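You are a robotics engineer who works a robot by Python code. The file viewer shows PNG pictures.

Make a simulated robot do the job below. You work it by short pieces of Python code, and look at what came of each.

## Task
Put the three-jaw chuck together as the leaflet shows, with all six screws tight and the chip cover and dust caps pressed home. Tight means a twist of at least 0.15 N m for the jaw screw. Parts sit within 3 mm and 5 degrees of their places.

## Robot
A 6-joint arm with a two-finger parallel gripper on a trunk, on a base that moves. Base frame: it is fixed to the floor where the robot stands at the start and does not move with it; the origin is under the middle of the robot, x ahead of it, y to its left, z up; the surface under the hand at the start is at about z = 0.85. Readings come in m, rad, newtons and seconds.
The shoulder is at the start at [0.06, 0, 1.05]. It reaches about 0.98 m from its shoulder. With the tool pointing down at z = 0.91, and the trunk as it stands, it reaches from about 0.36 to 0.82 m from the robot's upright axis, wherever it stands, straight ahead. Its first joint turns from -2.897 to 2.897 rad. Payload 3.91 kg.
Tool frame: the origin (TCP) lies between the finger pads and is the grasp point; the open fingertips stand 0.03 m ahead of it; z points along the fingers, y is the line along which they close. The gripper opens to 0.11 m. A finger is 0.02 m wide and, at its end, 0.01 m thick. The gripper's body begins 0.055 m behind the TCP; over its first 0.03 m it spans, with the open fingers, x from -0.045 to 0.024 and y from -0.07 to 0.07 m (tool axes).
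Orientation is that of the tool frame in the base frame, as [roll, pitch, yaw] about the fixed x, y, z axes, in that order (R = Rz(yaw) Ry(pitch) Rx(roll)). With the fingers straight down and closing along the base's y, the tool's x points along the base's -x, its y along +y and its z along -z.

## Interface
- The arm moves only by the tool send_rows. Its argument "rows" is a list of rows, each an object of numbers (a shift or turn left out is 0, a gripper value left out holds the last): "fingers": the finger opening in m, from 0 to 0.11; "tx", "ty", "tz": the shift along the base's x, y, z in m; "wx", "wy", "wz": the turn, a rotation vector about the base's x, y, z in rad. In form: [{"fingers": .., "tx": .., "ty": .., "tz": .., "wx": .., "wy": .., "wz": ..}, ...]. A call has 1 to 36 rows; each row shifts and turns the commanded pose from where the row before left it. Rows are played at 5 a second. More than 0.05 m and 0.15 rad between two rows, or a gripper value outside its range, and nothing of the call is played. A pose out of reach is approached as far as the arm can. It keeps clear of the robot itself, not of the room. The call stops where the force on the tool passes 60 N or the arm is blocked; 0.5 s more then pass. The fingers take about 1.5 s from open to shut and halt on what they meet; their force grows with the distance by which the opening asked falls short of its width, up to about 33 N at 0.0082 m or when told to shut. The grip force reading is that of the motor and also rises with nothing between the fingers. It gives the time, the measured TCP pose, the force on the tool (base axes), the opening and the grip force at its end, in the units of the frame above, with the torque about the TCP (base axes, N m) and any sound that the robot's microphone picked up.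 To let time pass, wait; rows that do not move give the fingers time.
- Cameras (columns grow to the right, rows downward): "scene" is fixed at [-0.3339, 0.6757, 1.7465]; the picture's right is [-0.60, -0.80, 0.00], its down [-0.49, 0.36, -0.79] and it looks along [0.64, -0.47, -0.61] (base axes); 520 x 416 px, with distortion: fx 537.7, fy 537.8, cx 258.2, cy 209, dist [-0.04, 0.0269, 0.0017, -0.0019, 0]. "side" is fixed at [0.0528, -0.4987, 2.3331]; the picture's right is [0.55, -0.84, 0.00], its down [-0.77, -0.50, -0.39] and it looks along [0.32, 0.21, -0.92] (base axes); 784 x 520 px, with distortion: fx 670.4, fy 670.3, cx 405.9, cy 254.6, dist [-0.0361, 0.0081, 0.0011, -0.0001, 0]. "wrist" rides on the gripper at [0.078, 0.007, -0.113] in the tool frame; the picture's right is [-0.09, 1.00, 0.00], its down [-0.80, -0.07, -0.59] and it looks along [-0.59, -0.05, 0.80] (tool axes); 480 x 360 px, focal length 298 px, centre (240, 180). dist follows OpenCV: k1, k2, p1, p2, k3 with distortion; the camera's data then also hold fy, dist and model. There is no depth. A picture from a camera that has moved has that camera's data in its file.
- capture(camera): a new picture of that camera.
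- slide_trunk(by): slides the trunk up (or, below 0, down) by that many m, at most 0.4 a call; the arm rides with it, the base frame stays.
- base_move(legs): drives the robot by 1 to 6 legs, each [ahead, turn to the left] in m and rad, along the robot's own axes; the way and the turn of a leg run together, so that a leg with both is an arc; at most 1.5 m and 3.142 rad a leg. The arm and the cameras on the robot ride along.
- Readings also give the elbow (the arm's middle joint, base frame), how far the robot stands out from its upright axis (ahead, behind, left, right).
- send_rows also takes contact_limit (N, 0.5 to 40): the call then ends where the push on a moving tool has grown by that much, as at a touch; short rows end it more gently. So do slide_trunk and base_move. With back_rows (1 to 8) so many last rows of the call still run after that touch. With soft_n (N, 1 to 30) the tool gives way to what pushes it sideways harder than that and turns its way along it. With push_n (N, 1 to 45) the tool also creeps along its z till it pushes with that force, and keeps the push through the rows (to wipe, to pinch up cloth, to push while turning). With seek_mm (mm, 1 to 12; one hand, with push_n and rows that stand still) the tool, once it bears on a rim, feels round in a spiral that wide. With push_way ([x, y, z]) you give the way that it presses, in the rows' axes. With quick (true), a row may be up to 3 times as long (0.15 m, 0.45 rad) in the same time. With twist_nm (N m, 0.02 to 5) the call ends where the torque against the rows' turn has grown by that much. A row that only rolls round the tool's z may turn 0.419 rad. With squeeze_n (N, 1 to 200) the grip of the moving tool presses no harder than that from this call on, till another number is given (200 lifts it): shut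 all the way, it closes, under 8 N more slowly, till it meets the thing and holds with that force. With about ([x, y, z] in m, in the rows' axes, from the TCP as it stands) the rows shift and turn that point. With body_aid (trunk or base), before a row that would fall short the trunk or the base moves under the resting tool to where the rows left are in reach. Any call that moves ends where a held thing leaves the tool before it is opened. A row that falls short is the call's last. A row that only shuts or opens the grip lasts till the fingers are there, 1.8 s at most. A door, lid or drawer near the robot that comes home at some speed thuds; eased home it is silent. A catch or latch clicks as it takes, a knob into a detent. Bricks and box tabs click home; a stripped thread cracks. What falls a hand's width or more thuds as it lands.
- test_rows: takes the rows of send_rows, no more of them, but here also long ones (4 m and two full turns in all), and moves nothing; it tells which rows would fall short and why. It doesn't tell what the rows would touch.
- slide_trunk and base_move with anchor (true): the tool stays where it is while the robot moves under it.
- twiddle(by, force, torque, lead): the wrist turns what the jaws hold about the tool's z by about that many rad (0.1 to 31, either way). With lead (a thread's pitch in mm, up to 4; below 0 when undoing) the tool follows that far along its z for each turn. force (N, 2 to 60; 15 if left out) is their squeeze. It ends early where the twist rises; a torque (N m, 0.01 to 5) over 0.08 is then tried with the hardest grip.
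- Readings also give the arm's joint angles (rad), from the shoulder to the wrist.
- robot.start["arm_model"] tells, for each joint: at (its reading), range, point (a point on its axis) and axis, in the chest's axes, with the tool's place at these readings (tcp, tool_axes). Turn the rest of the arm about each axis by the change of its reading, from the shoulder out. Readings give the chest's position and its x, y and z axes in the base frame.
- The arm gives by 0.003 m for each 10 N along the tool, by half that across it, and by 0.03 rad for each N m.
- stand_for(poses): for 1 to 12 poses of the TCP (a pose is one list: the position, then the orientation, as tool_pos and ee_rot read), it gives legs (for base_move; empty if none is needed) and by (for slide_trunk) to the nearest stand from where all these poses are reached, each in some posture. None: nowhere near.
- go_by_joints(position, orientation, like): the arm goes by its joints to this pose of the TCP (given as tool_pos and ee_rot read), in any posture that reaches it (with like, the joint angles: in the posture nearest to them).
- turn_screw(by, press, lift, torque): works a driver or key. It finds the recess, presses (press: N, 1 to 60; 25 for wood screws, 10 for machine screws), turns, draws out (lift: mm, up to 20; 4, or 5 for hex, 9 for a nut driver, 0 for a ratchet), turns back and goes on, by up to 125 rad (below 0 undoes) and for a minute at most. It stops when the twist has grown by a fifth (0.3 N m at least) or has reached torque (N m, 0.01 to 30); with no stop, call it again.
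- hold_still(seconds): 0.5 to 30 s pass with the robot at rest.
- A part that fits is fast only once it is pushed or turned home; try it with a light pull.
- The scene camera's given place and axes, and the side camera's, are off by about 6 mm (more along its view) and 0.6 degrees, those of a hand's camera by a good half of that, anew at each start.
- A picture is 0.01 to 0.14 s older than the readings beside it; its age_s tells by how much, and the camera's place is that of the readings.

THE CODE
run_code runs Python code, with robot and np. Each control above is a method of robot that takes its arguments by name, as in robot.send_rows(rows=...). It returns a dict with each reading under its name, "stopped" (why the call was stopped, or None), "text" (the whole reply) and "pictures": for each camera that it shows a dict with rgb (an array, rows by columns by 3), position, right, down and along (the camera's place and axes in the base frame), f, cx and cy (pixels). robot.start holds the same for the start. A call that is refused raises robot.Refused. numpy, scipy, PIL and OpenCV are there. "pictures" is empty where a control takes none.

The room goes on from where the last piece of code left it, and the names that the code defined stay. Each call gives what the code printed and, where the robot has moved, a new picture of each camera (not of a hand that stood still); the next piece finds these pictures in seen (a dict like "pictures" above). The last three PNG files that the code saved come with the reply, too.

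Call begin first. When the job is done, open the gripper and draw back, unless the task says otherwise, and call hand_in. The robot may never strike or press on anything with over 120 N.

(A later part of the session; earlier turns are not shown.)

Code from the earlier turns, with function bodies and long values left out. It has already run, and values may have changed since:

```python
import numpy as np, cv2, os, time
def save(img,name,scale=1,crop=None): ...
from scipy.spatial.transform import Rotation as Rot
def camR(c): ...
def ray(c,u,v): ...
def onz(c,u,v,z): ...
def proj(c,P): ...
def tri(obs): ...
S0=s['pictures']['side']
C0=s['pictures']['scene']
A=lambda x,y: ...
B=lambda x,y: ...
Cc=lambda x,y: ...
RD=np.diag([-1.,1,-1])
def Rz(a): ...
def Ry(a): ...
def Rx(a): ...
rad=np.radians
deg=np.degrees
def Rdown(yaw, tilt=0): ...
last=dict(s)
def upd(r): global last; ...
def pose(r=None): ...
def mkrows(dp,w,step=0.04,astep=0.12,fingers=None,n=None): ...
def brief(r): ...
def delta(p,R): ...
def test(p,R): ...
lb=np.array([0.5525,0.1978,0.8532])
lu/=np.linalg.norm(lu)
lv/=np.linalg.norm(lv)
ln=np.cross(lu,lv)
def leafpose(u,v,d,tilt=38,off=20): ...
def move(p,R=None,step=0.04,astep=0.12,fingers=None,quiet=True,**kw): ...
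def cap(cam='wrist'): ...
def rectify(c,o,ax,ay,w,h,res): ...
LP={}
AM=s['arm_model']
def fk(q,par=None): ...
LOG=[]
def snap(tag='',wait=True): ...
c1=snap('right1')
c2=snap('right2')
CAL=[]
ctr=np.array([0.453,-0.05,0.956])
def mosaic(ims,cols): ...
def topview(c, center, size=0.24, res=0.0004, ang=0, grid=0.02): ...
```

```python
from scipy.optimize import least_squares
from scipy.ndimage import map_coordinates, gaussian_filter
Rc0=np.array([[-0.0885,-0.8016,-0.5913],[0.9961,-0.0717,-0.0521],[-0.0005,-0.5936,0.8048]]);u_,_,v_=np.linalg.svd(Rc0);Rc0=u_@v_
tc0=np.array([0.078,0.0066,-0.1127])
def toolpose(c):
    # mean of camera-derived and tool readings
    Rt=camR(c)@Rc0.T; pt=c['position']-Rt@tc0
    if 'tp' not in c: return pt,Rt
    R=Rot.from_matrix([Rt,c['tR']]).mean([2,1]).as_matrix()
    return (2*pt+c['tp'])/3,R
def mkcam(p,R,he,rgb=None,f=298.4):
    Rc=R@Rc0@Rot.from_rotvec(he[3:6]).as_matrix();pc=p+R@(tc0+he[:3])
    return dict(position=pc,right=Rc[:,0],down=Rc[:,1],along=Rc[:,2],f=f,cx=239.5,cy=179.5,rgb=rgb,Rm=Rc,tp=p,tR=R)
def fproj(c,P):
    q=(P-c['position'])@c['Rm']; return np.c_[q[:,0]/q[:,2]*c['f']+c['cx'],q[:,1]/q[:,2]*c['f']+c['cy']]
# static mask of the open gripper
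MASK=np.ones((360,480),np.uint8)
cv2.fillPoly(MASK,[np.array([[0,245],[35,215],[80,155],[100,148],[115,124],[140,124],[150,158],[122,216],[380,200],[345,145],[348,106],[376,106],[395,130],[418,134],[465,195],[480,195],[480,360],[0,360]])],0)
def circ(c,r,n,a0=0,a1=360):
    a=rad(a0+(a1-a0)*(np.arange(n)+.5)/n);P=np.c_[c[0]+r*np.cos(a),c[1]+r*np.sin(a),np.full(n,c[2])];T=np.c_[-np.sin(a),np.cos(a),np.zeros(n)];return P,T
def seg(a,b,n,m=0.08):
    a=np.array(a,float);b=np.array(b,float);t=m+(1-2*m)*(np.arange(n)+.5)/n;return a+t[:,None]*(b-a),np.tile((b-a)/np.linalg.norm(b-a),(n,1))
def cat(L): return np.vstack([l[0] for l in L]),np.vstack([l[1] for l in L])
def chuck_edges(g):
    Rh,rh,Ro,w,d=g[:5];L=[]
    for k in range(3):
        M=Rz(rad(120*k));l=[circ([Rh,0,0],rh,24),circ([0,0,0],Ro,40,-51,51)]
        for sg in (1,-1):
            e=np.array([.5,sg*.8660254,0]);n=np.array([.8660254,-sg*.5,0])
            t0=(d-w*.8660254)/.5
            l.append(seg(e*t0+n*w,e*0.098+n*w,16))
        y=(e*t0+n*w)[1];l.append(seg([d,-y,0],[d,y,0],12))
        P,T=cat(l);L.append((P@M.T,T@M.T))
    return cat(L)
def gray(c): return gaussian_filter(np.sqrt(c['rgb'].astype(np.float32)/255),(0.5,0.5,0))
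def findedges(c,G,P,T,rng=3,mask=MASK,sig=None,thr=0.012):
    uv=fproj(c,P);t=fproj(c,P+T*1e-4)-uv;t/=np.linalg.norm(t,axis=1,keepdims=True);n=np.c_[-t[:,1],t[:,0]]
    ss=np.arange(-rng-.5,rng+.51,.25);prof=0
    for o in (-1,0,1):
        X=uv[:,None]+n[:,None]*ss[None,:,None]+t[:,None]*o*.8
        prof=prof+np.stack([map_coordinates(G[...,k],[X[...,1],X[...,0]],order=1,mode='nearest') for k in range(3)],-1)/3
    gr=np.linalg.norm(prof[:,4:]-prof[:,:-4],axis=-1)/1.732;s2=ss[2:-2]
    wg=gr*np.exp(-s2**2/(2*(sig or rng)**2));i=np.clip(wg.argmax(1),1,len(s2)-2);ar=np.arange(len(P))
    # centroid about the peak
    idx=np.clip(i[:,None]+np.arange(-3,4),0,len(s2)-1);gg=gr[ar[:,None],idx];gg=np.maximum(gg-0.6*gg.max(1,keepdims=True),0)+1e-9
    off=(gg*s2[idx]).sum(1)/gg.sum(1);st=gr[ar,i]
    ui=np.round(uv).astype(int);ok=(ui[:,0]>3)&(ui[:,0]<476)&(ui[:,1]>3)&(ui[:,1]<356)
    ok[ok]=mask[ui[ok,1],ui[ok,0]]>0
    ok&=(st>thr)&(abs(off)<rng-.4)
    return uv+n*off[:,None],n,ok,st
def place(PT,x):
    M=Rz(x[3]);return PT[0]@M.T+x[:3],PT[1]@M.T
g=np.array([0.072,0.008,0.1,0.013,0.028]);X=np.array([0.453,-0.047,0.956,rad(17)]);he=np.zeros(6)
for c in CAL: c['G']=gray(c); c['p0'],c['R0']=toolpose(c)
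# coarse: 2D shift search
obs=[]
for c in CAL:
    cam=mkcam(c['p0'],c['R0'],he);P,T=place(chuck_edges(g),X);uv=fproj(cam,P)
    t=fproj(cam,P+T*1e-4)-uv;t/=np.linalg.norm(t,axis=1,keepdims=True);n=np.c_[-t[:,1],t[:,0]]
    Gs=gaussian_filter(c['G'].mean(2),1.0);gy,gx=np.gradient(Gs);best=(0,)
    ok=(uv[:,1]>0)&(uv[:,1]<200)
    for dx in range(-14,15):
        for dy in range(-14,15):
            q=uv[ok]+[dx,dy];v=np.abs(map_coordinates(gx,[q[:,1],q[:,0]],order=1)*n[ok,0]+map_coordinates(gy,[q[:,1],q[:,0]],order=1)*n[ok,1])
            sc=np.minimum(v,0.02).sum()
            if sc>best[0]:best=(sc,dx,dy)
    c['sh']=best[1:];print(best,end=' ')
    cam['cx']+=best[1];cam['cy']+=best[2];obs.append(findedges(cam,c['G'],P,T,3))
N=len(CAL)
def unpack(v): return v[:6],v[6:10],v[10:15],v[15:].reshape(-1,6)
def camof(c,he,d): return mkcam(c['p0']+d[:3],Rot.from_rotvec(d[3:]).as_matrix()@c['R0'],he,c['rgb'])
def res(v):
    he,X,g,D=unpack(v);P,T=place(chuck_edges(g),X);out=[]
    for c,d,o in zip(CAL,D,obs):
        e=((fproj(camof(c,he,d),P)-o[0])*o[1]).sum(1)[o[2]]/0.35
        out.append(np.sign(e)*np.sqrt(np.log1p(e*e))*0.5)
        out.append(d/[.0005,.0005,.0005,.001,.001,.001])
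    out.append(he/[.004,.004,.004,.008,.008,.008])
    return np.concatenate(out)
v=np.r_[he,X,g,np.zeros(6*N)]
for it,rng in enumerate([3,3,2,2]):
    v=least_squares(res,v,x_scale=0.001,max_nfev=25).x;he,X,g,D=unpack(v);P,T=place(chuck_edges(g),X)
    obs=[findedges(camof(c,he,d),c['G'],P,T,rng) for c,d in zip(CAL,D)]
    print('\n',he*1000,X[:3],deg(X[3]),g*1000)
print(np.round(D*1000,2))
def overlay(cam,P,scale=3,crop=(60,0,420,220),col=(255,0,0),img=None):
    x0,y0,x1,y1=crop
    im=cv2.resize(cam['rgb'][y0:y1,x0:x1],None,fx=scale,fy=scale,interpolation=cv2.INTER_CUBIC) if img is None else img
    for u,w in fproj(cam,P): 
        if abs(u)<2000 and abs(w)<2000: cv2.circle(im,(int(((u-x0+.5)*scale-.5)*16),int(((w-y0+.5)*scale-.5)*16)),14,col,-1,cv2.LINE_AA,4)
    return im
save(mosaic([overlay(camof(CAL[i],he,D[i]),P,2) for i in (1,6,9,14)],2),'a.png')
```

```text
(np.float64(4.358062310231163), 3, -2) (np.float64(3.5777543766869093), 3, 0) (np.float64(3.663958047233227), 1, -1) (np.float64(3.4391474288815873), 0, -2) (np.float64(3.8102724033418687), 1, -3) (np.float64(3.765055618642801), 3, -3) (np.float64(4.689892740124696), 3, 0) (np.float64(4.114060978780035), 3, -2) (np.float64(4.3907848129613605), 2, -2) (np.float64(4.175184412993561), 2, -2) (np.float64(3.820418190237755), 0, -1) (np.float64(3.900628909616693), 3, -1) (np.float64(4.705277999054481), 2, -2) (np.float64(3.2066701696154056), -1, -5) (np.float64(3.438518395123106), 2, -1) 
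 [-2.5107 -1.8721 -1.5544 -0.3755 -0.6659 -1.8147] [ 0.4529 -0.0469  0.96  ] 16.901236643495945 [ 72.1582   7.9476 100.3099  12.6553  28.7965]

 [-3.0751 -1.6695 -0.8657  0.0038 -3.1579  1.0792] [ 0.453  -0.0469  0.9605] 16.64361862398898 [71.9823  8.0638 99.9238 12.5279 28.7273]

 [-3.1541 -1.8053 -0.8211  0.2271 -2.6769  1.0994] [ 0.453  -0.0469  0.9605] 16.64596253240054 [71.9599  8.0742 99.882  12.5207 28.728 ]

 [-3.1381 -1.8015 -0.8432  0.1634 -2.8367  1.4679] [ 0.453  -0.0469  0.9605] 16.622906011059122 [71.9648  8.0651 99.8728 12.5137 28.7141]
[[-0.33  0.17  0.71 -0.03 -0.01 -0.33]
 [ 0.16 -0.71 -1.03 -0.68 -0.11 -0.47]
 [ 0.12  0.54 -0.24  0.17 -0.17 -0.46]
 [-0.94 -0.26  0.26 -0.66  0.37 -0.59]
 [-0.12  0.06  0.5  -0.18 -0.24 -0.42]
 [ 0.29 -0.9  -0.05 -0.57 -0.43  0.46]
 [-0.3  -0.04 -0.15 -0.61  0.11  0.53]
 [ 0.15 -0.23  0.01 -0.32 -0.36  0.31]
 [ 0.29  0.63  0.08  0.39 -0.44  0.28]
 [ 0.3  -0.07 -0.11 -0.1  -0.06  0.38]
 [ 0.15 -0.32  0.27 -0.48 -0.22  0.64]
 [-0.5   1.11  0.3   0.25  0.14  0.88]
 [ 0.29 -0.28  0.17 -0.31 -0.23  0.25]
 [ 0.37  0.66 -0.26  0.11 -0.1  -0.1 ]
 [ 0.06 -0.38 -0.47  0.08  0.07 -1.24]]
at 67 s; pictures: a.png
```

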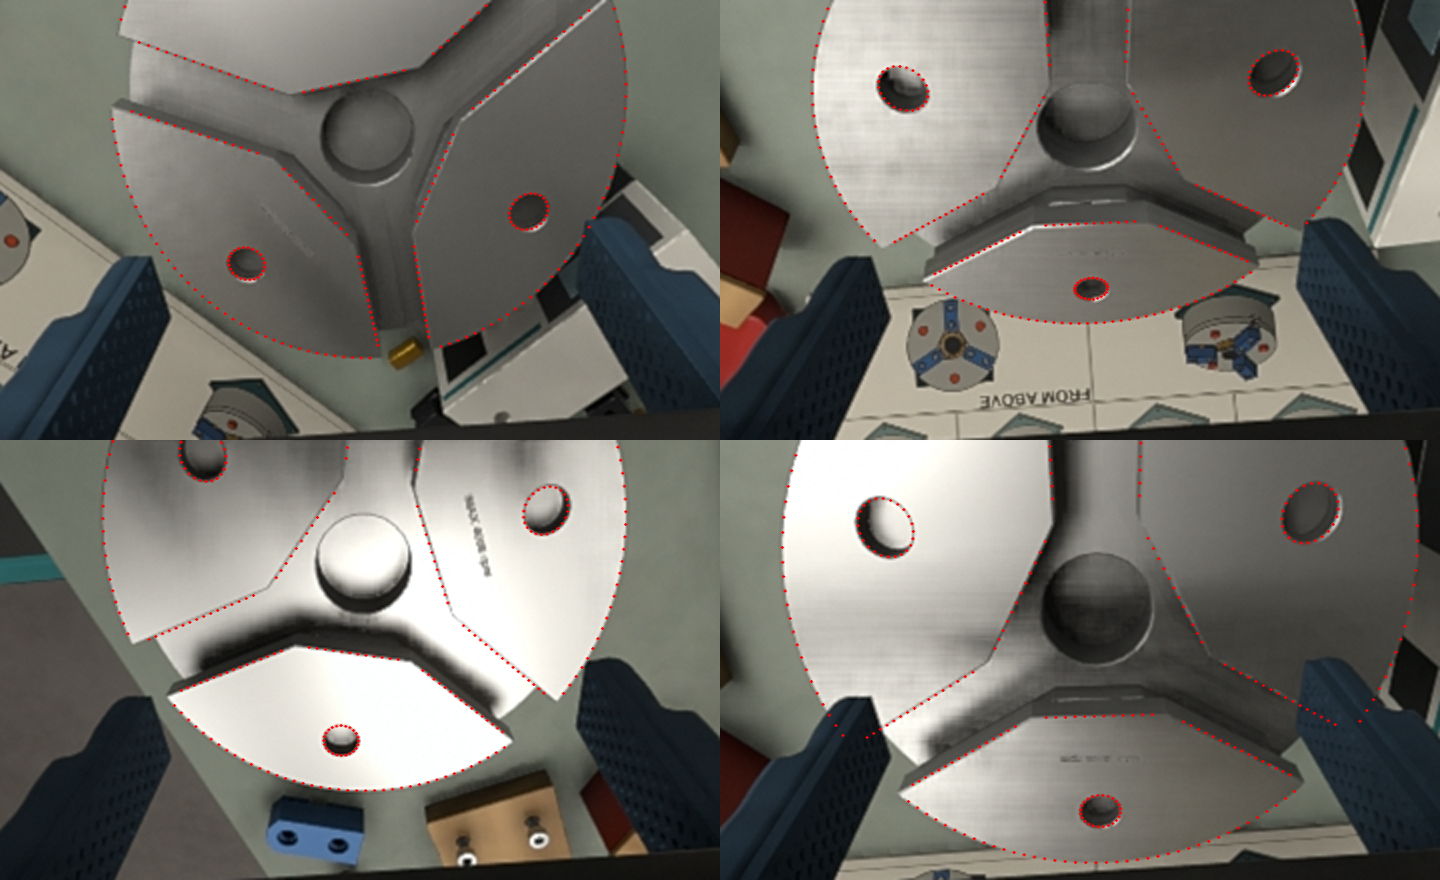

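```python
HE=he.copy();XC=X.copy();GC=np.array([0.072,0.00806,0.0999,0.0125,0.02872])
CE=chuck_edges(GC)
def wc(c):
    p,R=toolpose(c);k=mkcam(p,R,HE,c['rgb']);k['G']=gray(c);k['w']=c.get('w');return k
def look(tag=''): return wc(snap(tag))
TCc=tc0+HE[:3]
def viewpose(target,yaw,tilt,d,off=20):
    R=Rdown(yaw,tilt);view=R@np.array([-np.sin(rad(off)),0,np.cos(rad(off))])
    return np.array(target)-view*d-R@TCc,R
def CW(r,a,z=0,t=0): # chuck polar: radius, angle from chuck x (deg), height from top, tangential
    A=XC[3]+rad(a);return XC[:3]+np.array([r*np.cos(A)-t*np.sin(A),r*np.sin(A)+t*np.cos(A),z])
for a,yaw in ((180,16.6),(300,136.6)):
  for tilt in (20,30,40):
    p,R=viewpose(CW(0.1,a,-0.012),yaw,tilt,0.19);print(a,tilt,p,p+R@[0,0,.03],p+R@TCc,test(p,R))
```

```text
180 20 [ 0.3461 -0.0838  1.013 ] [ 0.356  -0.0809  0.9848] [ 0.2401 -0.1104  1.0941] would fall short: row 10 (row 10: joint 3 at its end (1 is at the shoulder); short by 0.005 m and 0.017 rad; the last pose is in reach with the trunk moved by -0.05 m; with body_aid the robot looks for a place from which the rows are in reach)
180 30 [ 0.3356 -0.087   1.0098] [ 0.35   -0.0827  0.9838] [ 0.2177 -0.1171  1.0707] would fall short: row 8, 9, 10 (row 8: joint 3 at its end (1 is at the shoulder); short by 0.006 m and 0.017 rad; no clear posture reaches the last pose from here; it does with the base -0.1 m ahead and 0.0 to the left; it does with the tool turned by [0.105, 0.227, 0.087] rad about the base axes; with body_aid the robot looks for a place from which the rows are in reach)
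180 40 [ 0.3257 -0.0899  1.0047] [ 0.3442 -0.0844  0.9817] [ 0.1995 -0.1225  1.0435] would fall short: row 7, 8, 9, 10 (row 7: joint 3 at its end (1 is at the shoulder); short by 0.01 m and 0.052 rad; no clear posture reaches the last pose from here; it does with the base -0.1 m ahead and 0.0 to the left; it does with the tool turned by [-0.157, 0.506, 0.0] rad about the base axes; with body_aid the robot looks for a place from which the rows are in reach)
300 20 [ 0.5384 -0.121   1.013 ] [ 0.5309 -0.114   0.9848] [ 0.6144 -0.1995  1.0941] every row is in reach
300 30 [ 0.5464 -0.1286  1.0098] [ 0.5355 -0.1183  0.9838] [ 0.6314 -0.2156  1.0707] every row is in reach
300 40 [ 0.5538 -0.1356  1.0047] [ 0.5398 -0.1224  0.9817] [ 0.6452 -0.2287  1.0435] every row is in reach
at 67 s; pictures: scene, wrist, side
```

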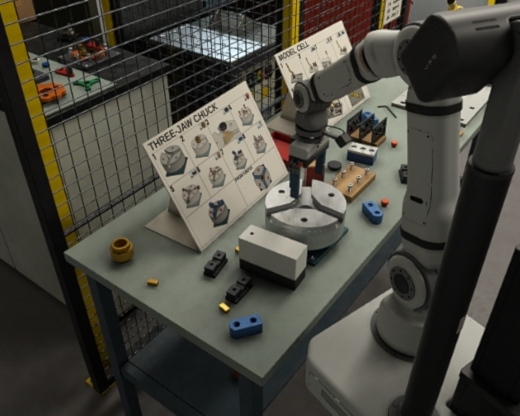

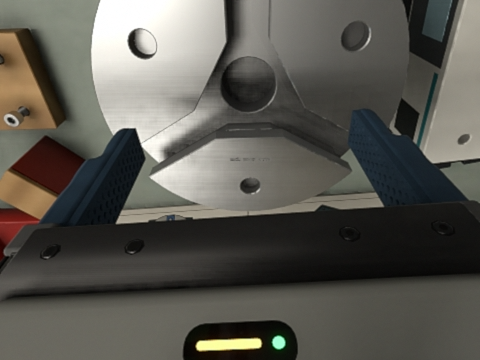

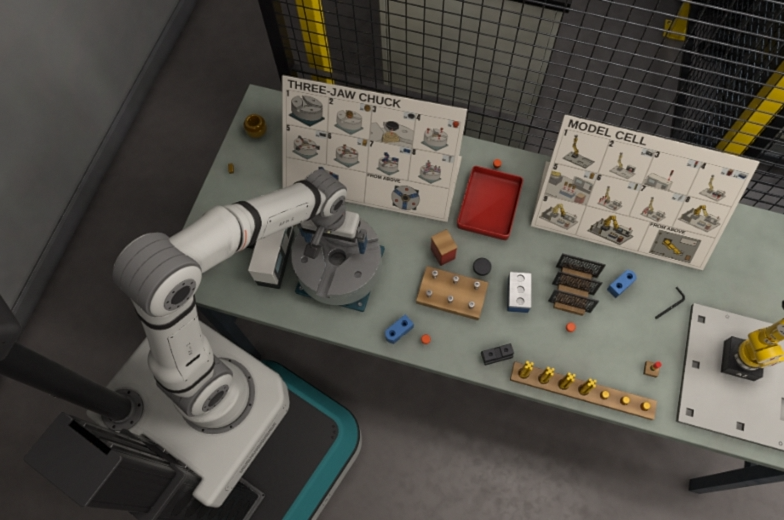

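```python
move([0.5,-0.09,1.08],Rdown(80,0))
move([0.54,-0.12,1.05],Rdown(136.6,0))
SL=[]
for tilt in (20,45):
    p,R=viewpose(CW(0.1,300,-0.012),136.6,tilt,0.19);move(p,R);SL.append(look('slot'))
def refine(c,PT,rngs=(3,2,1.5),mask=MASK,prior=(.001,.002),ret=False):
    # correct the tool pose of picture c against world edges PT
    P,T=PT;d=np.zeros(6)
    def cam(d):
        k=mkcam(c['tp']+d[:3],Rot.from_rotvec(d[3:]).as_matrix()@c['tR'],HE,c['rgb']);k['G']=c['G'];return k
    for rng in rngs:
        o=findedges(cam(d),c['G'],P,T,rng,mask)
        def f(d):
            e=((fproj(cam(d),P)-o[0])*o[1]).sum(1)[o[2]]/0.35
            return np.r_[np.sign(e)*np.sqrt(np.log1p(e*e))*0.5,d[:3]/prior[0],d[3:]/prior[1]]
        d=least_squares(f,d,x_scale=.001).x
    k=cam(d);k['d']=d;k['n']=int(o[2].sum());k['rms']=float(np.median(abs(((fproj(k,P)-o[0])*o[1]).sum(1)[o[2]])));return k
SL=[refine(c,place(CE,XC)) for c in SL];print([(c['d']*1000,c['n'],c['rms']) for c in SL])
def planeview(c,center,ax,up,size,res,grid=0.005):
    ax=np.array(ax,float);up=np.array(up,float);o=np.array(center)-ax*size[0]/2+up*size[1]/2
    im=rectify(c,o,ax,-up,size[0],size[1],res);h,w=im.shape[:2]
    if grid:
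      for i in range(-30,31):
        for j in range(-30,31):
            x=int(round((size[0]/2+i*grid)/res));y=int(round((size[1]/2+j*grid)/res))
            if 0<=x<w and 0<=y<h: cv2.drawMarker(im,(x,y),(255,0,0) if i==0 and j==0 else (0,255,0),cv2.MARKER_CROSS,5)
    return im
tv=CW(0,300,0,1)-CW(0,300,0,0)
save(np.hstack([planeview(c,CW(0.0985,300,-0.01),tv,[0,0,1],(0.06,0.05),0.0001) for c in SL]),'a.png')
```

```text
[(array([-0.4017, -0.7631, -0.3261,  0.1454, -0.7903,  2.1313]), 154, 0.2328245705733251), (array([-0.5797,  0.22  ,  0.6086, -1.2778,  0.5092, -1.1126]), 217, 0.2504165410127264)]
at 75 s; pictures: scene, wrist, side, a.png
```

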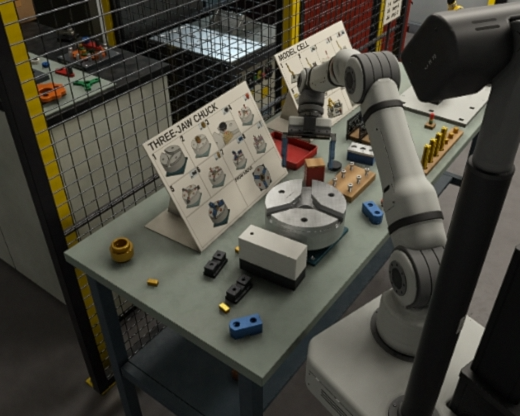

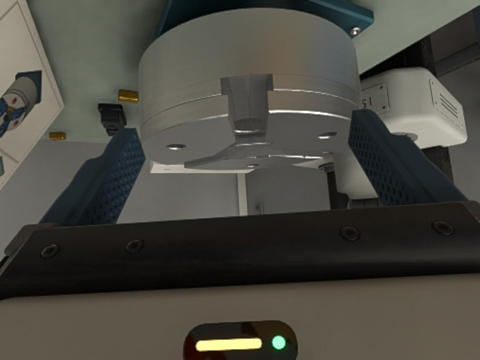

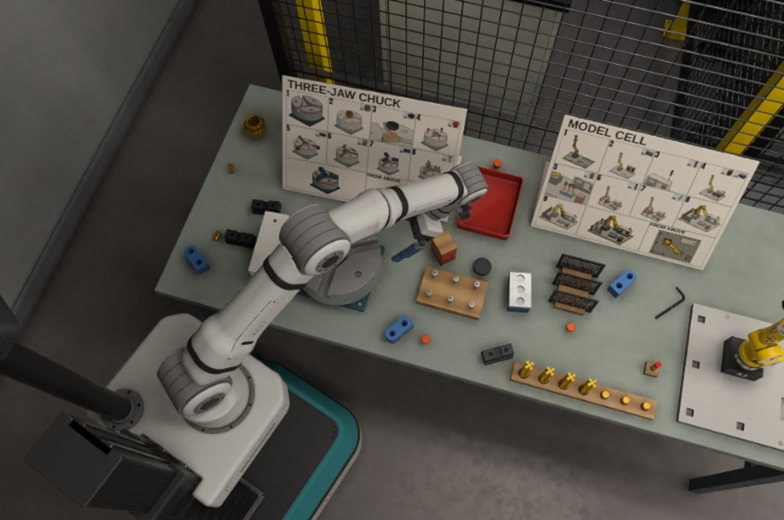

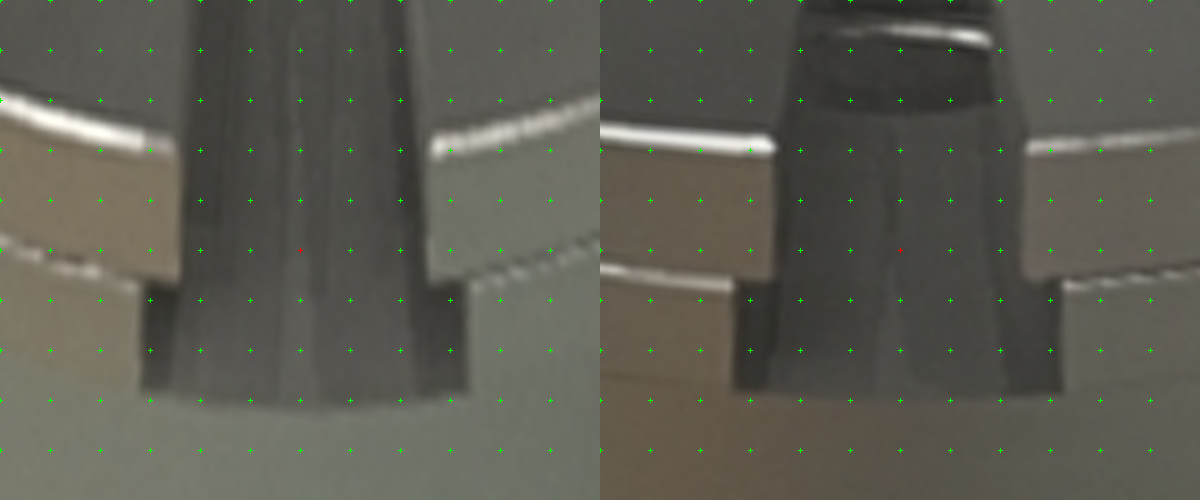

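```python
move([0.54,-0.12,1.08],Rdown(120,0))
move([0.45,0.1,1.08],Rdown(40,0))
LV=[]
for tgt,yaw,tilt,d in [([0.46,0.16,0.87],17,-15,0.28),([0.44,0.21,0.87],-70,0,0.24),([0.45,0.21,0.87],-70,25,0.22),([0.38,0.24,0.87],-30,-10,0.24),([0.657,0.359,0.88],17,0,0.22),([0.657,0.359,0.88],17,35,0.2)]:
    p,R=viewpose(tgt,yaw,tilt,d);print(p,p+R@[0,0,.03],p+R@TCc)
    move([p[0],p[1],max(p[2],1.04)],R);move(p,R);LV.append(look('left'))
    move([p[0],p[1],max(p[2],1.04)],R)
save(mosaic([cv2.resize(c['rgb'][:220,60:420],None,fx=2,fy=2,interpolation=cv2.INTER_CUBIC) for c in LV],2),'a.png')
```

```text
[0.4791 0.1608 1.0199] [0.4717 0.1586 0.9909] [0.4367 0.1529 1.1489]
[0.433  0.2151 0.982 ] [0.433  0.2151 0.952 ] [0.4119 0.2871 1.0955]
[0.4319 0.2457 0.9543] [0.4362 0.2338 0.9271] [0.3968 0.3562 1.0256]
[0.3883 0.2297 0.9815] [0.3838 0.2323 0.952 ] [0.3439 0.2608 1.1064]
[0.658  0.3543 0.9732] [0.658  0.3543 0.9432] [0.585  0.337  1.0867]
[0.6227 0.3435 0.9446] [0.6391 0.3485 0.9201] [0.5003 0.3111 0.9947]
at 105 s; pictures: scene, wrist, side, a.png
```

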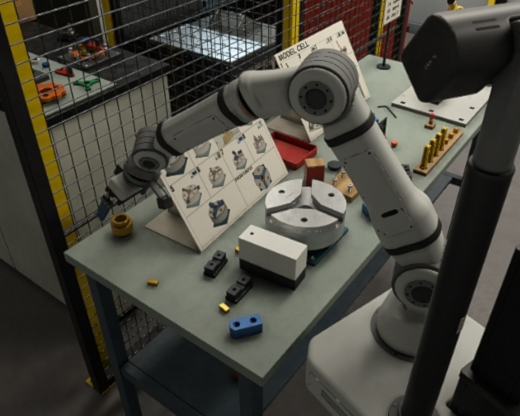

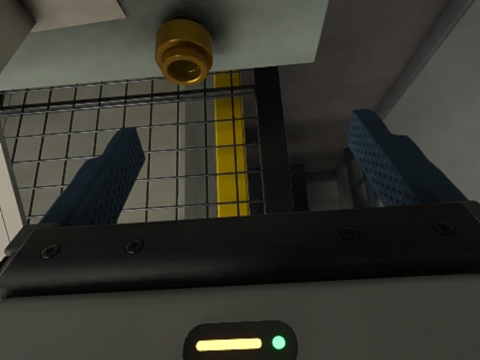

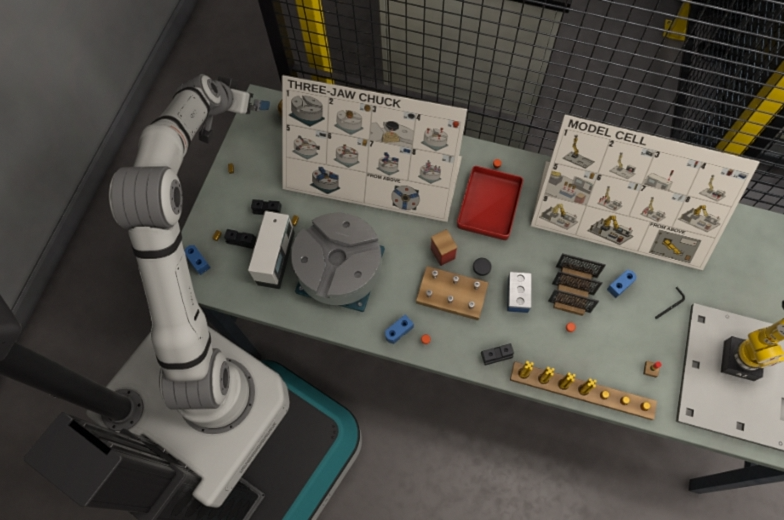

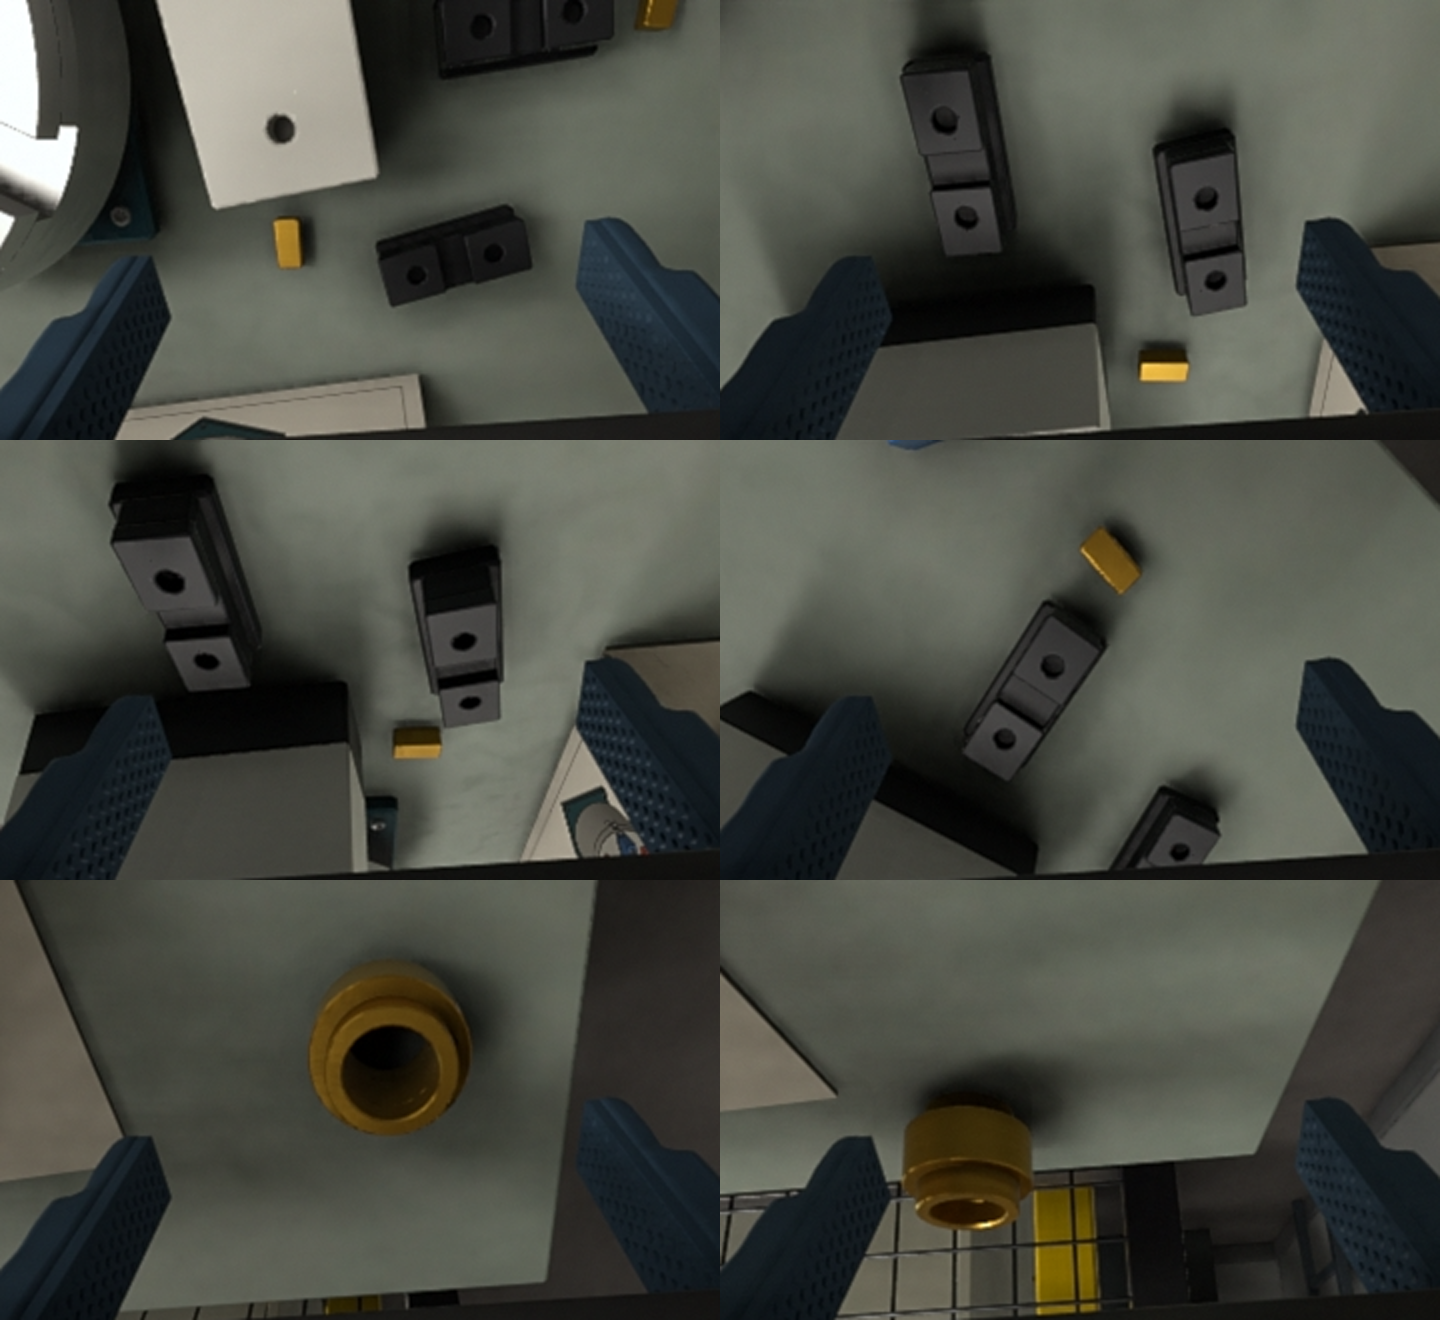

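```python
def mo(i,x,y,cols=2,sc=2,crop=(60,0,420,220)):
    w=(crop[2]-crop[0])*sc;h=(crop[3]-crop[1])*sc
    return (crop[0]+(x-(i%cols)*w+.5)/sc-.5,crop[1]+(y-(i//cols)*h+.5)/sc-.5)
def T3(L,pts): 
    P,e=tri([(L[i],*mo(i,x,y)) for i,x,y in pts]);return P,np.round(np.array(e)*1000,1)
print('mjA h1',*T3(LV,[(0,573,10),(1,945,120),(2,170,581),(3,1052,665)]))
print('mjA h2',*T3(LV,[(0,481,26),(1,966,216),(2,207,661),(3,1004,738)]))
print('mjB h1',*T3(LV,[(0,494,252),(1,1206,198),(2,463,641),(3,1180,851)]))
print('mjB h2',*T3(LV,[(0,416,274),(1,1215,280),(2,469,703)]))
print('key2',*T3(LV,[(0,289,243),(1,1164,372),(2,417,751)]))
print('bush',*T3(LV,[(4,391,1072),(5,967,1211)]))
for z in (0.945,0.95):
  print([onz(LV[0],*mo(0,x,y),z) for x,y in [(215,208),(378,176),(280,128),(158,0),(349,0)]])
print('box corner',*T3(LV,[(0,378,176),(3,720+0,440+0)][:1]+[(1,1095,323)]))
def bright(im,g=0.6): return (255*(im/255.)**g).astype(np.uint8)
save(bright(mosaic([topview(LV[i],[0.392,0.2,0.877],(0.1,0.05),0.00016,17,0.005) for i in (1,3)]+[topview(LV[i],[0.485,0.21,0.877],(0.1,0.05),0.00016,25,0.005) for i in (0,1)],2)),'a.png')
save(bright(np.hstack([rectify(LP[3],lb+lu*0.012+lv*0.19,lu,-lv,0.105,0.07,0.00012)])),'b.png')
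```

```text
mjA h1 [0.3796 0.2184 0.8785] [0.5 0.1 0.4 0.8]
mjA h2 [0.3922 0.1846 0.8785] [0.3 0.5 0.3 0.7]
mjB h1 [0.4786 0.2155 0.8787] [0.4 0.1 0.4 0.7]
mjB h2 [0.4957 0.1837 0.8787] [0.1 0.2 0.1]
key2 [0.4973 0.1221 0.8627] [0.2 0.5 0.3]
bush [0.6365 0.3367 0.9436] [20.5 20.5]
[array([0.4745, 0.104 , 0.945 ]), array([0.4529, 0.1556, 0.945 ]), array([0.4451, 0.1215, 0.945 ]), array([0.4171, 0.0796, 0.945 ]), array([0.4054, 0.136 , 0.945 ])]
[array([0.4737, 0.1051, 0.95  ]), array([0.4526, 0.1555, 0.95  ]), array([0.4449, 0.1222, 0.95  ]), array([0.4177, 0.0813, 0.95  ]), array([0.4062, 0.1364, 0.95  ])]
box corner [0.4541 0.1564 0.8875] [2.5 2.5]
at 105 s; pictures: a.png, b.png
```

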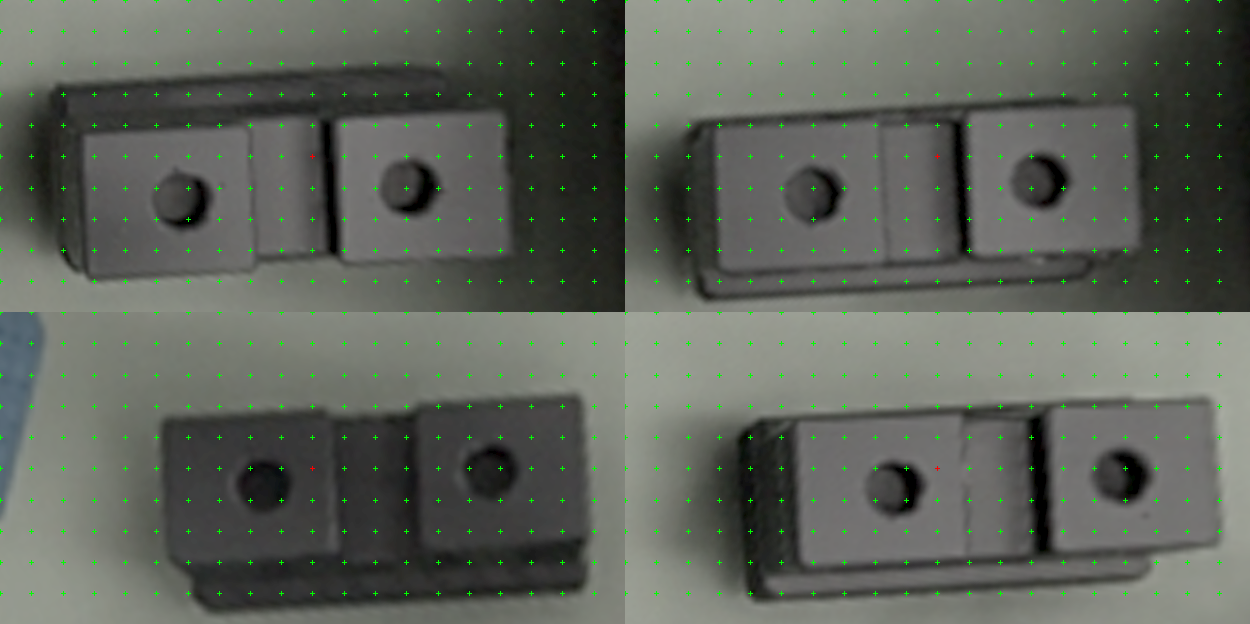

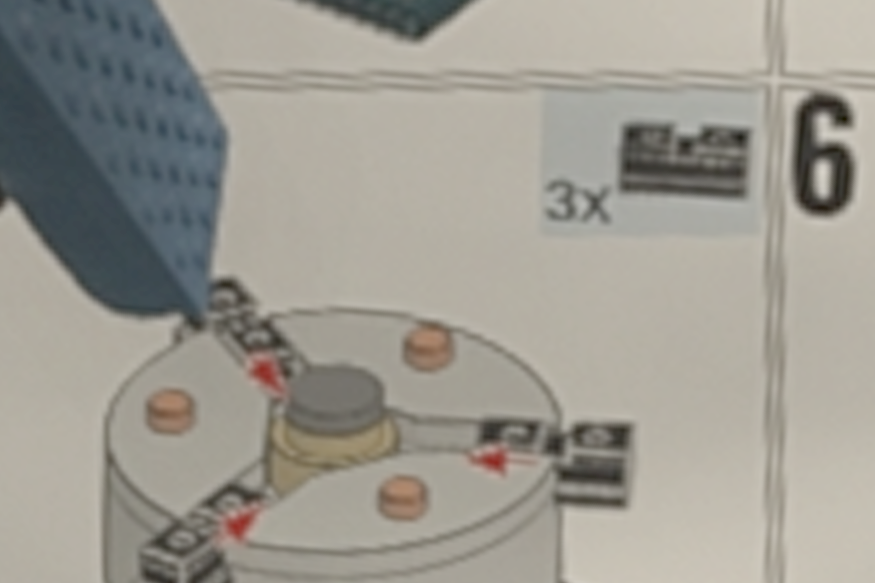

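```python
for c in LOG[-3:]: print(c['tp'],deg(Rot.from_matrix(c['tR']@RD.T).as_euler('ZYX')),c['q'])
print(last['text'])
save(np.hstack([cv2.resize(C0['rgb'][150:310,60:220],None,fx=4,fy=4,interpolation=cv2.INTER_CUBIC),cv2.resize(seen['scene']['rgb'][150:310,60:220],None,fx=4,fy=4,interpolation=cv2.INTER_CUBIC)]),'a.png')
w=wc(seen['wrist'])
print(tri([(w,184,69),(LV[5],*mo(5,967,1211))]), tri([(w,184,69),(seen['scene'],121,219)]))
print(onz(LV[4],*mo(4,391,1072),0.905))
```

```text
[0.3869 0.2299 0.9816] [-30.458   10.3132  -0.3204] [-0.538, 0.255, 0.0, 2.135, 0.206, 0.857, 0.923]
[0.6597 0.3565 0.9729] [16.6497  0.1146  0.1485] [-0.536, 0.897, 0.0, 1.025, 0.003, 1.22, 0.243]
[0.6245 0.3433 0.9434] [ 16.9935 -34.8358   0.0233] [-0.599, 0.623, 0.0, 1.752, -0.764, 0.248, 1.0]
t: 105.0
tool_pos: [0.6228, 0.3433, 1.0417]
ee_rot: [3.138, 0.612, -2.846]
contact_force: [0.1, -0.6, -0.1]
wrist_torque: [-0.01, 0.01, 0.0]
gripper_width: 0.1099
grasp_force: 0.0
joint angles: [-0.6, 0.478, 0.0, 1.689, -0.429, 0.419, 0.649]
elbow: [0.2395, 0.1212, 1.39]
joints allow a turn about the tool's z of: [2.269, -3.665]
trunk travel left (down, up): [-0.475, 0.135]
robot x, y, heading: [-0.0011, 0.0012, 0.0]
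stands out: [0.665, 0.26, 0.413, 0.263]
chest position: [0.001, 0.0005, 1.0494]
chest axes: [[1.0, 0.0, -0.0005], [0.0, 1.0, -0.0003], [0.0005, 0.0003, 1.0]]
(array([0.7357, 0.3203, 0.9011]), [0.00018973249971669298, 0.00018973249971655657]) (array([0.7267, 0.3198, 0.9044]), [0.003126130936852693, 0.003126130936852585])
[0.6515 0.3624 0.905 ]
at 105 s; pictures: a.png
```

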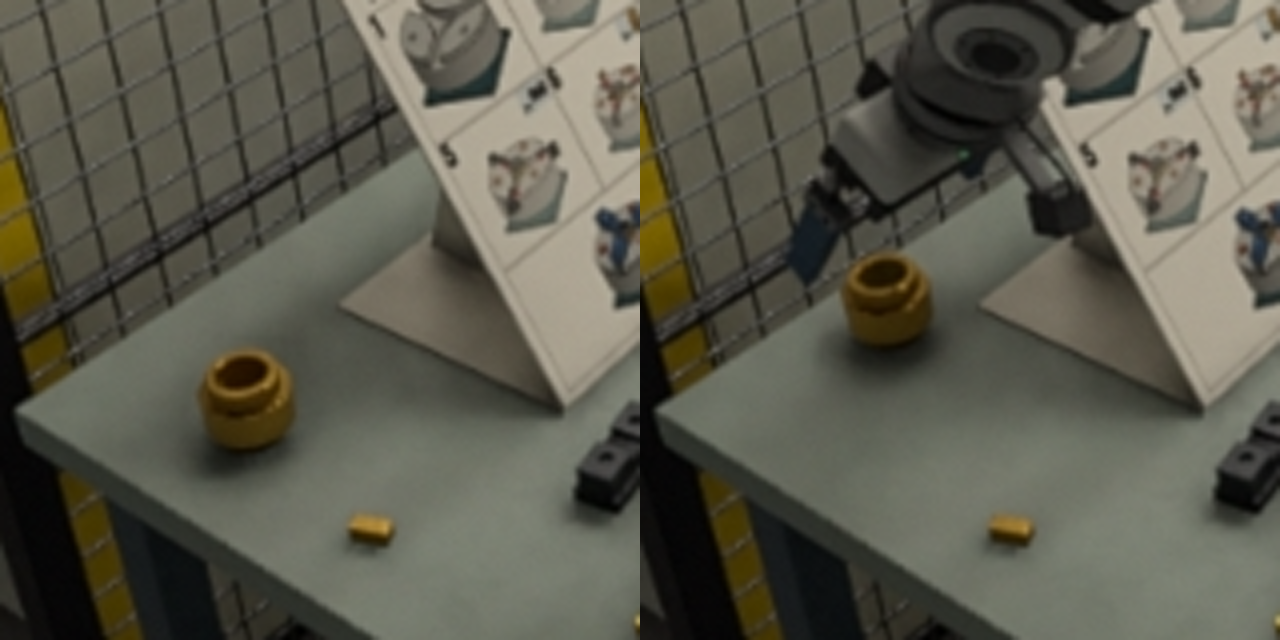

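```python
print([(c['tag'],c['tp']) for c in LOG if c['tag'].startswith('right')])
print('corner',*T3(LV,[(4,547,1281),(5,1255,1153)]))
print('leaf base',*T3(LV,[(0,419,374),(2,607,650)]), onz(LV[5],*mo(5,838,1097),0.856))
# obstacles: oriented boxes (centre, R, half) and upright cylinders
OB={}
def obox(n,c,R,h): OB[n]=('b',np.array(c,float),np.array(R),np.array(h,float))
def ocyl(n,c,r,z0,z1): OB[n]=('c',np.array(c[:2],float),r,z0,z1)
ZT=0.8535
obox('table',[0.75,-0.4,ZT-0.02],Rz(rad(16.6)),[0.31,0.9,0.02])
Rl=np.c_[lu,lv,ln]
obox('leaf1',lb+lu*0.21+lv*0.151-ln*0.002,Rl,[0.212,0.153,0.004])
lh=np.array([0.938,0.347,0]);obox('prop1',lb+lu*0.21+lh*0.11+[0,0,0.08],np.c_[lu,lh,[0,0,1]],[0.19,0.03,0.08])
l2a=onz(S0,*B(285,502),ZT);l2b=onz(S0,*B(972,680),ZT);u2=(l2b-l2a)/np.linalg.norm(l2b-l2a);h2=np.cross([0,0,1],u2);v2=h2*.49+np.array([0,0,.872])
obox('leaf2',(l2a+l2b)/2+v2*0.151,np.c_[u2,v2,np.cross(u2,v2)],[0.215,0.153,0.005])
ocyl('chuck',XC,0.1,ZT,XC[2])
bx=np.array([0.4741,0.1045,0]);by=np.array([0.4527,0.1555,0]);bd=np.cross(by-bx,[0,0,-1]);bd/=np.linalg.norm(bd)
obox('box',(bx+by)/2+bd*0.0725+[0,0,0.90],Rz(np.arctan2(bd[1],bd[0])),[0.0725,0.028,0.048]);print(bd)
rb=onz(S0,*A(1097,728),0.92);print('redbox',rb);ocyl('redbox',rb,0.038,ZT,0.925)
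obox('screws',[0.555,-0.297,0.87],Rz(rad(16.6)),[0.042,0.075,0.025])
obox('fence',np.array([0.7636,0.4717,1.2])+Rz(rad(16.6))@[0.05,-0.6,0],Rz(rad(16.6)),[0.02,1.2,1.0])
ocyl('fences',onz(S0,*B(470,725),0.89),0.075,ZT,0.93)
ocyl('bluebox',onz(S0,*B(240,757),0.89),0.048,ZT,0.895)
pa=onz(S0,*B(215,1085),ZT);pb=onz(S0,*B(780,1240),ZT);obox('posts',(pa+pb)/2+[0,0,0.045],Rz(rad(16.6)),[0.022,0.18,0.045])
obox('tray',onz(S0,*A(1280,570),0.87),Rz(rad(17)),[0.085,0.065,0.02])
ocyl('lamp',onz(S0,*B(768,1075),0.86),0.02,ZT,0.92)
ocyl('modelrobot',onz(S0,*B(1130,1040),0.9),0.08,ZT,1.35)
def sd(n,P):
    o=OB[n]
    if o[0]=='b': q=abs((P-o[1])@o[2])-o[3]
    else: q=np.c_[np.linalg.norm(P[:,:2]-o[1],axis=1)-o[2],abs(P[:,2]-(o[3]+o[4])/2)-(o[4]-o[3])/2]
    return np.linalg.norm(np.maximum(q,0),axis=1)+np.minimum(q.max(1),0)
def gridbox(x,y,z,st=0.01):
    return np.stack(np.meshgrid(*[np.linspace(a,b,max(2,int(np.ceil((b-a)/st))+1)) for a,b in (x,y,z)]),-1).reshape(-1,3)
HB=np.vstack([gridbox((-.045,.024),(-.07,.07),(-.085,-.055),.012),gridbox((-.045,.035),(-.07,.07),(-.135,-.085),.015),gridbox((.03,.105),(-.02,.035),(-.15,-.095),.015)])
def handpts(w):
    f=np.vstack([gridbox((-.01,.01),(w/2,w/2+.01),(0.0,.03),.005),gridbox((-.01,.01),(w/2,w/2+.02),(-.055,0.0),.007)]);return np.vstack([f,f*[1,-1,1]])
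def chain(q):
    R=np.eye(3);t=np.zeros(3);pts=[]
    for i in range(7):
        ax=np.array(AM['axis'][i]);pt=np.array(AM['point'][i]);pts.append(R@pt+t)
        if np.linalg.norm(ax)<.5: continue
        Ri=Rot.from_rotvec(ax/np.linalg.norm(ax)*(q[i]-AM['at'][i])).as_matrix();t=t+R@(pt-Ri@pt);R=R@Ri
    return np.array(pts)
def chest(): return np.array(last['chest position']),np.array(last['chest axes']).T
QI=[0,1,3,4,5,6]
def ik(p,R,q0=None,ch=None):
    cp,cR=ch or chest();q=np.array(last['joint angles'] if q0 is None else q0,float)
    pl=cR.T@(np.array(p)-cp);Rl=cR.T@R
    def f(x):
        qq=q.copy();qq[QI]=x;a,b=fk(qq);return np.r_[a-pl,0.3*Rot.from_matrix(b@Rl.T).as_rotvec()]
    r=least_squares(f,q[QI],max_nfev=40);q[QI]=r.x;return q,np.linalg.norm(r.fun)
RNG=np.array(AM['range'])
def clear(p,R,w=0.11,q0=None,skip=(),ch=None):
    q,e=ik(p,R,q0,ch);cp,cR=ch or chest();C=chain(q)@cR.T+cp
    F=handpts(w)@R.T+p;H=HB@R.T+p;ln_=lambda a,b:a+np.linspace(0,1,15)[:,None]*(b-a)
    Arm=np.vstack([ln_(C[1],C[3]),ln_(C[4],C[5]),ln_(C[5],C[6])]);out=[]
    for n in OB:
        if n in skip: continue
        out+=[(sd(n,F).min(),n,'finger'),(sd(n,H).min(),n,'hand'),(sd(n,Arm).min()-0.062,n,'arm')]
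    out.sort();lim=min((q-RNG[:,0])[QI].min(),(RNG[:,1]-q)[QI].min())
    return [(round(float(a)*1000),b,c) for a,b,c in out[:3]],np.round(q,2),round(float(e),4),round(float(lim),2)
print(clear(LOG[-1]['tp'],LOG[-1]['tR']))
bush=np.array([0.7357,0.3203,0.9011])
for yaw,tilt in [(17,0),(-70,0),(-15,35),(-30,25),(-45,25),(-45,35),(-70,25)]:
    R=Rdown(yaw,tilt);print(yaw,tilt,clear(bush+[0,0,-0.022]-R[:,2]*0.018,R,0.09))
```

```text
[('right1', array([ 0.6136, -0.5437,  1.171 ])), ('right2', array([ 0.5205, -0.36  ,  1.0492]))]
corner [0.7639 0.4747 0.8502] [0.1 0.1]
leaf base [0.5539 0.2017 0.8542] [0.6 0.6] [0.7287 0.2681 0.856 ]
[-0.9221 -0.3869 -0.    ]
redbox [ 0.6261 -0.228   0.92  ]
([(36, 'leaf1', 'finger'), (40, 'leaf1', 'hand'), (56, 'prop1', 'finger')], array([-0.6 ,  0.62,  0.  ,  1.76, -0.77,  0.25,  1.01]), 0.0, 0.81)
17 0 ([(-18, 'leaf1', 'arm'), (14, 'table', 'finger'), (35, 'leaf1', 'hand')], array([-0.44,  1.16,  0.  ,  0.71,  0.  ,  1.27,  0.15]), 0.0, 0.67)
-70 0 ([(-18, 'leaf1', 'arm'), (14, 'table', 'finger'), (27, 'prop1', 'hand')], array([-0.44,  1.16,  0.  ,  0.71,  0.  ,  1.27,  1.66]), 0.0, 0.67)
-15 35 ([(10, 'table', 'finger'), (31, 'leaf1', 'hand'), (31, 'prop1', 'hand')], array([-0.57,  0.92,  0.  ,  1.32, -0.81,  0.62,  1.44]), 0.0, 1.14)
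-30 25 ([(10, 'table', 'finger'), (33, 'prop1', 'hand'), (38, 'leaf1', 'hand')], array([-0.55,  1.  ,  0.  ,  1.09, -0.5 ,  0.9 ,  1.36]), 0.0, 1.05)
-45 25 ([(10, 'table', 'finger'), (34, 'fence', 'hand'), (36, 'prop1', 'hand')], array([-0.57,  1.08,  0.  ,  0.94, -0.49,  1.08,  1.57]), 0.0, 0.9)
-45 35 ([(10, 'table', 'finger'), (41, 'fence', 'hand'), (44, 'fence', 'finger')], array([-0.61,  1.08,  0.  ,  0.99, -0.7 ,  1.07,  1.74]), 0.0, 0.93)
-70 25 ([(10, 'table', 'finger'), (30, 'fence', 'hand'), (35, 'fence', 'finger')], array([-0.57,  1.27,  0.  ,  0.55, -0.43,  1.44,  1.87]), 0.0, 0.51)
at 105 s; pictures: none, as the robot has not moved
```

```python
def pathclear(p,R,w=None,skip=(),n=6):
    p0,R0=pose();R=R0 if R is None else R;wv=Rot.from_matrix(R@R0.T).as_rotvec();q=None;worst=(999,);w=last['gripper_width'] if w is None else w;emax=0;lmin=9
    for t in np.linspace(0,1,n+1)[1:]:
        o,q,e,l=clear(p0+(np.array(p)-p0)*t,Rot.from_rotvec(wv*t).as_matrix()@R0,w,q,skip);worst=min(worst,o[0]);emax=max(emax,e);lmin=min(lmin,l)
    return worst,emax,lmin
class Halt(Exception): pass
def go(p,R=None,minc=12,skip=(),w=None,**kw):
    worst,e,l=pathclear(p,R,w if w is not None else kw.get('fingers'),skip)
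    if worst[0]<minc or e>0.002 or l<0.02: raise Halt(f'not clear {worst} {e} {l} to {p}')
    r=move(p,R,**kw)
    if r['stopped'] and 'contact_limit' not in kw: raise Halt('stopped '+r['text'])
    if 'contact_limit' not in kw and np.linalg.norm(pose()[0]-p)>0.006: raise Halt('short '+r['text'])
    return r
Rb=Rdown(-30,25)
go(bush-Rb[:,2]*0.11+[0,0,0.02],Rb,step=0.025,astep=0.08)
b1=look('bush')
go(bush-Rb[:,2]*0.06,Rb,step=0.02)
b2=look('bush')
save(bright(np.hstack([cv2.resize(c['rgb'][20:200,150:350],None,fx=4,fy=4,interpolation=cv2.INTER_CUBIC) for c in (b1,b2)])),'a.png')
```

```text
at 110 s; pictures: scene, wrist, side, a.png
```

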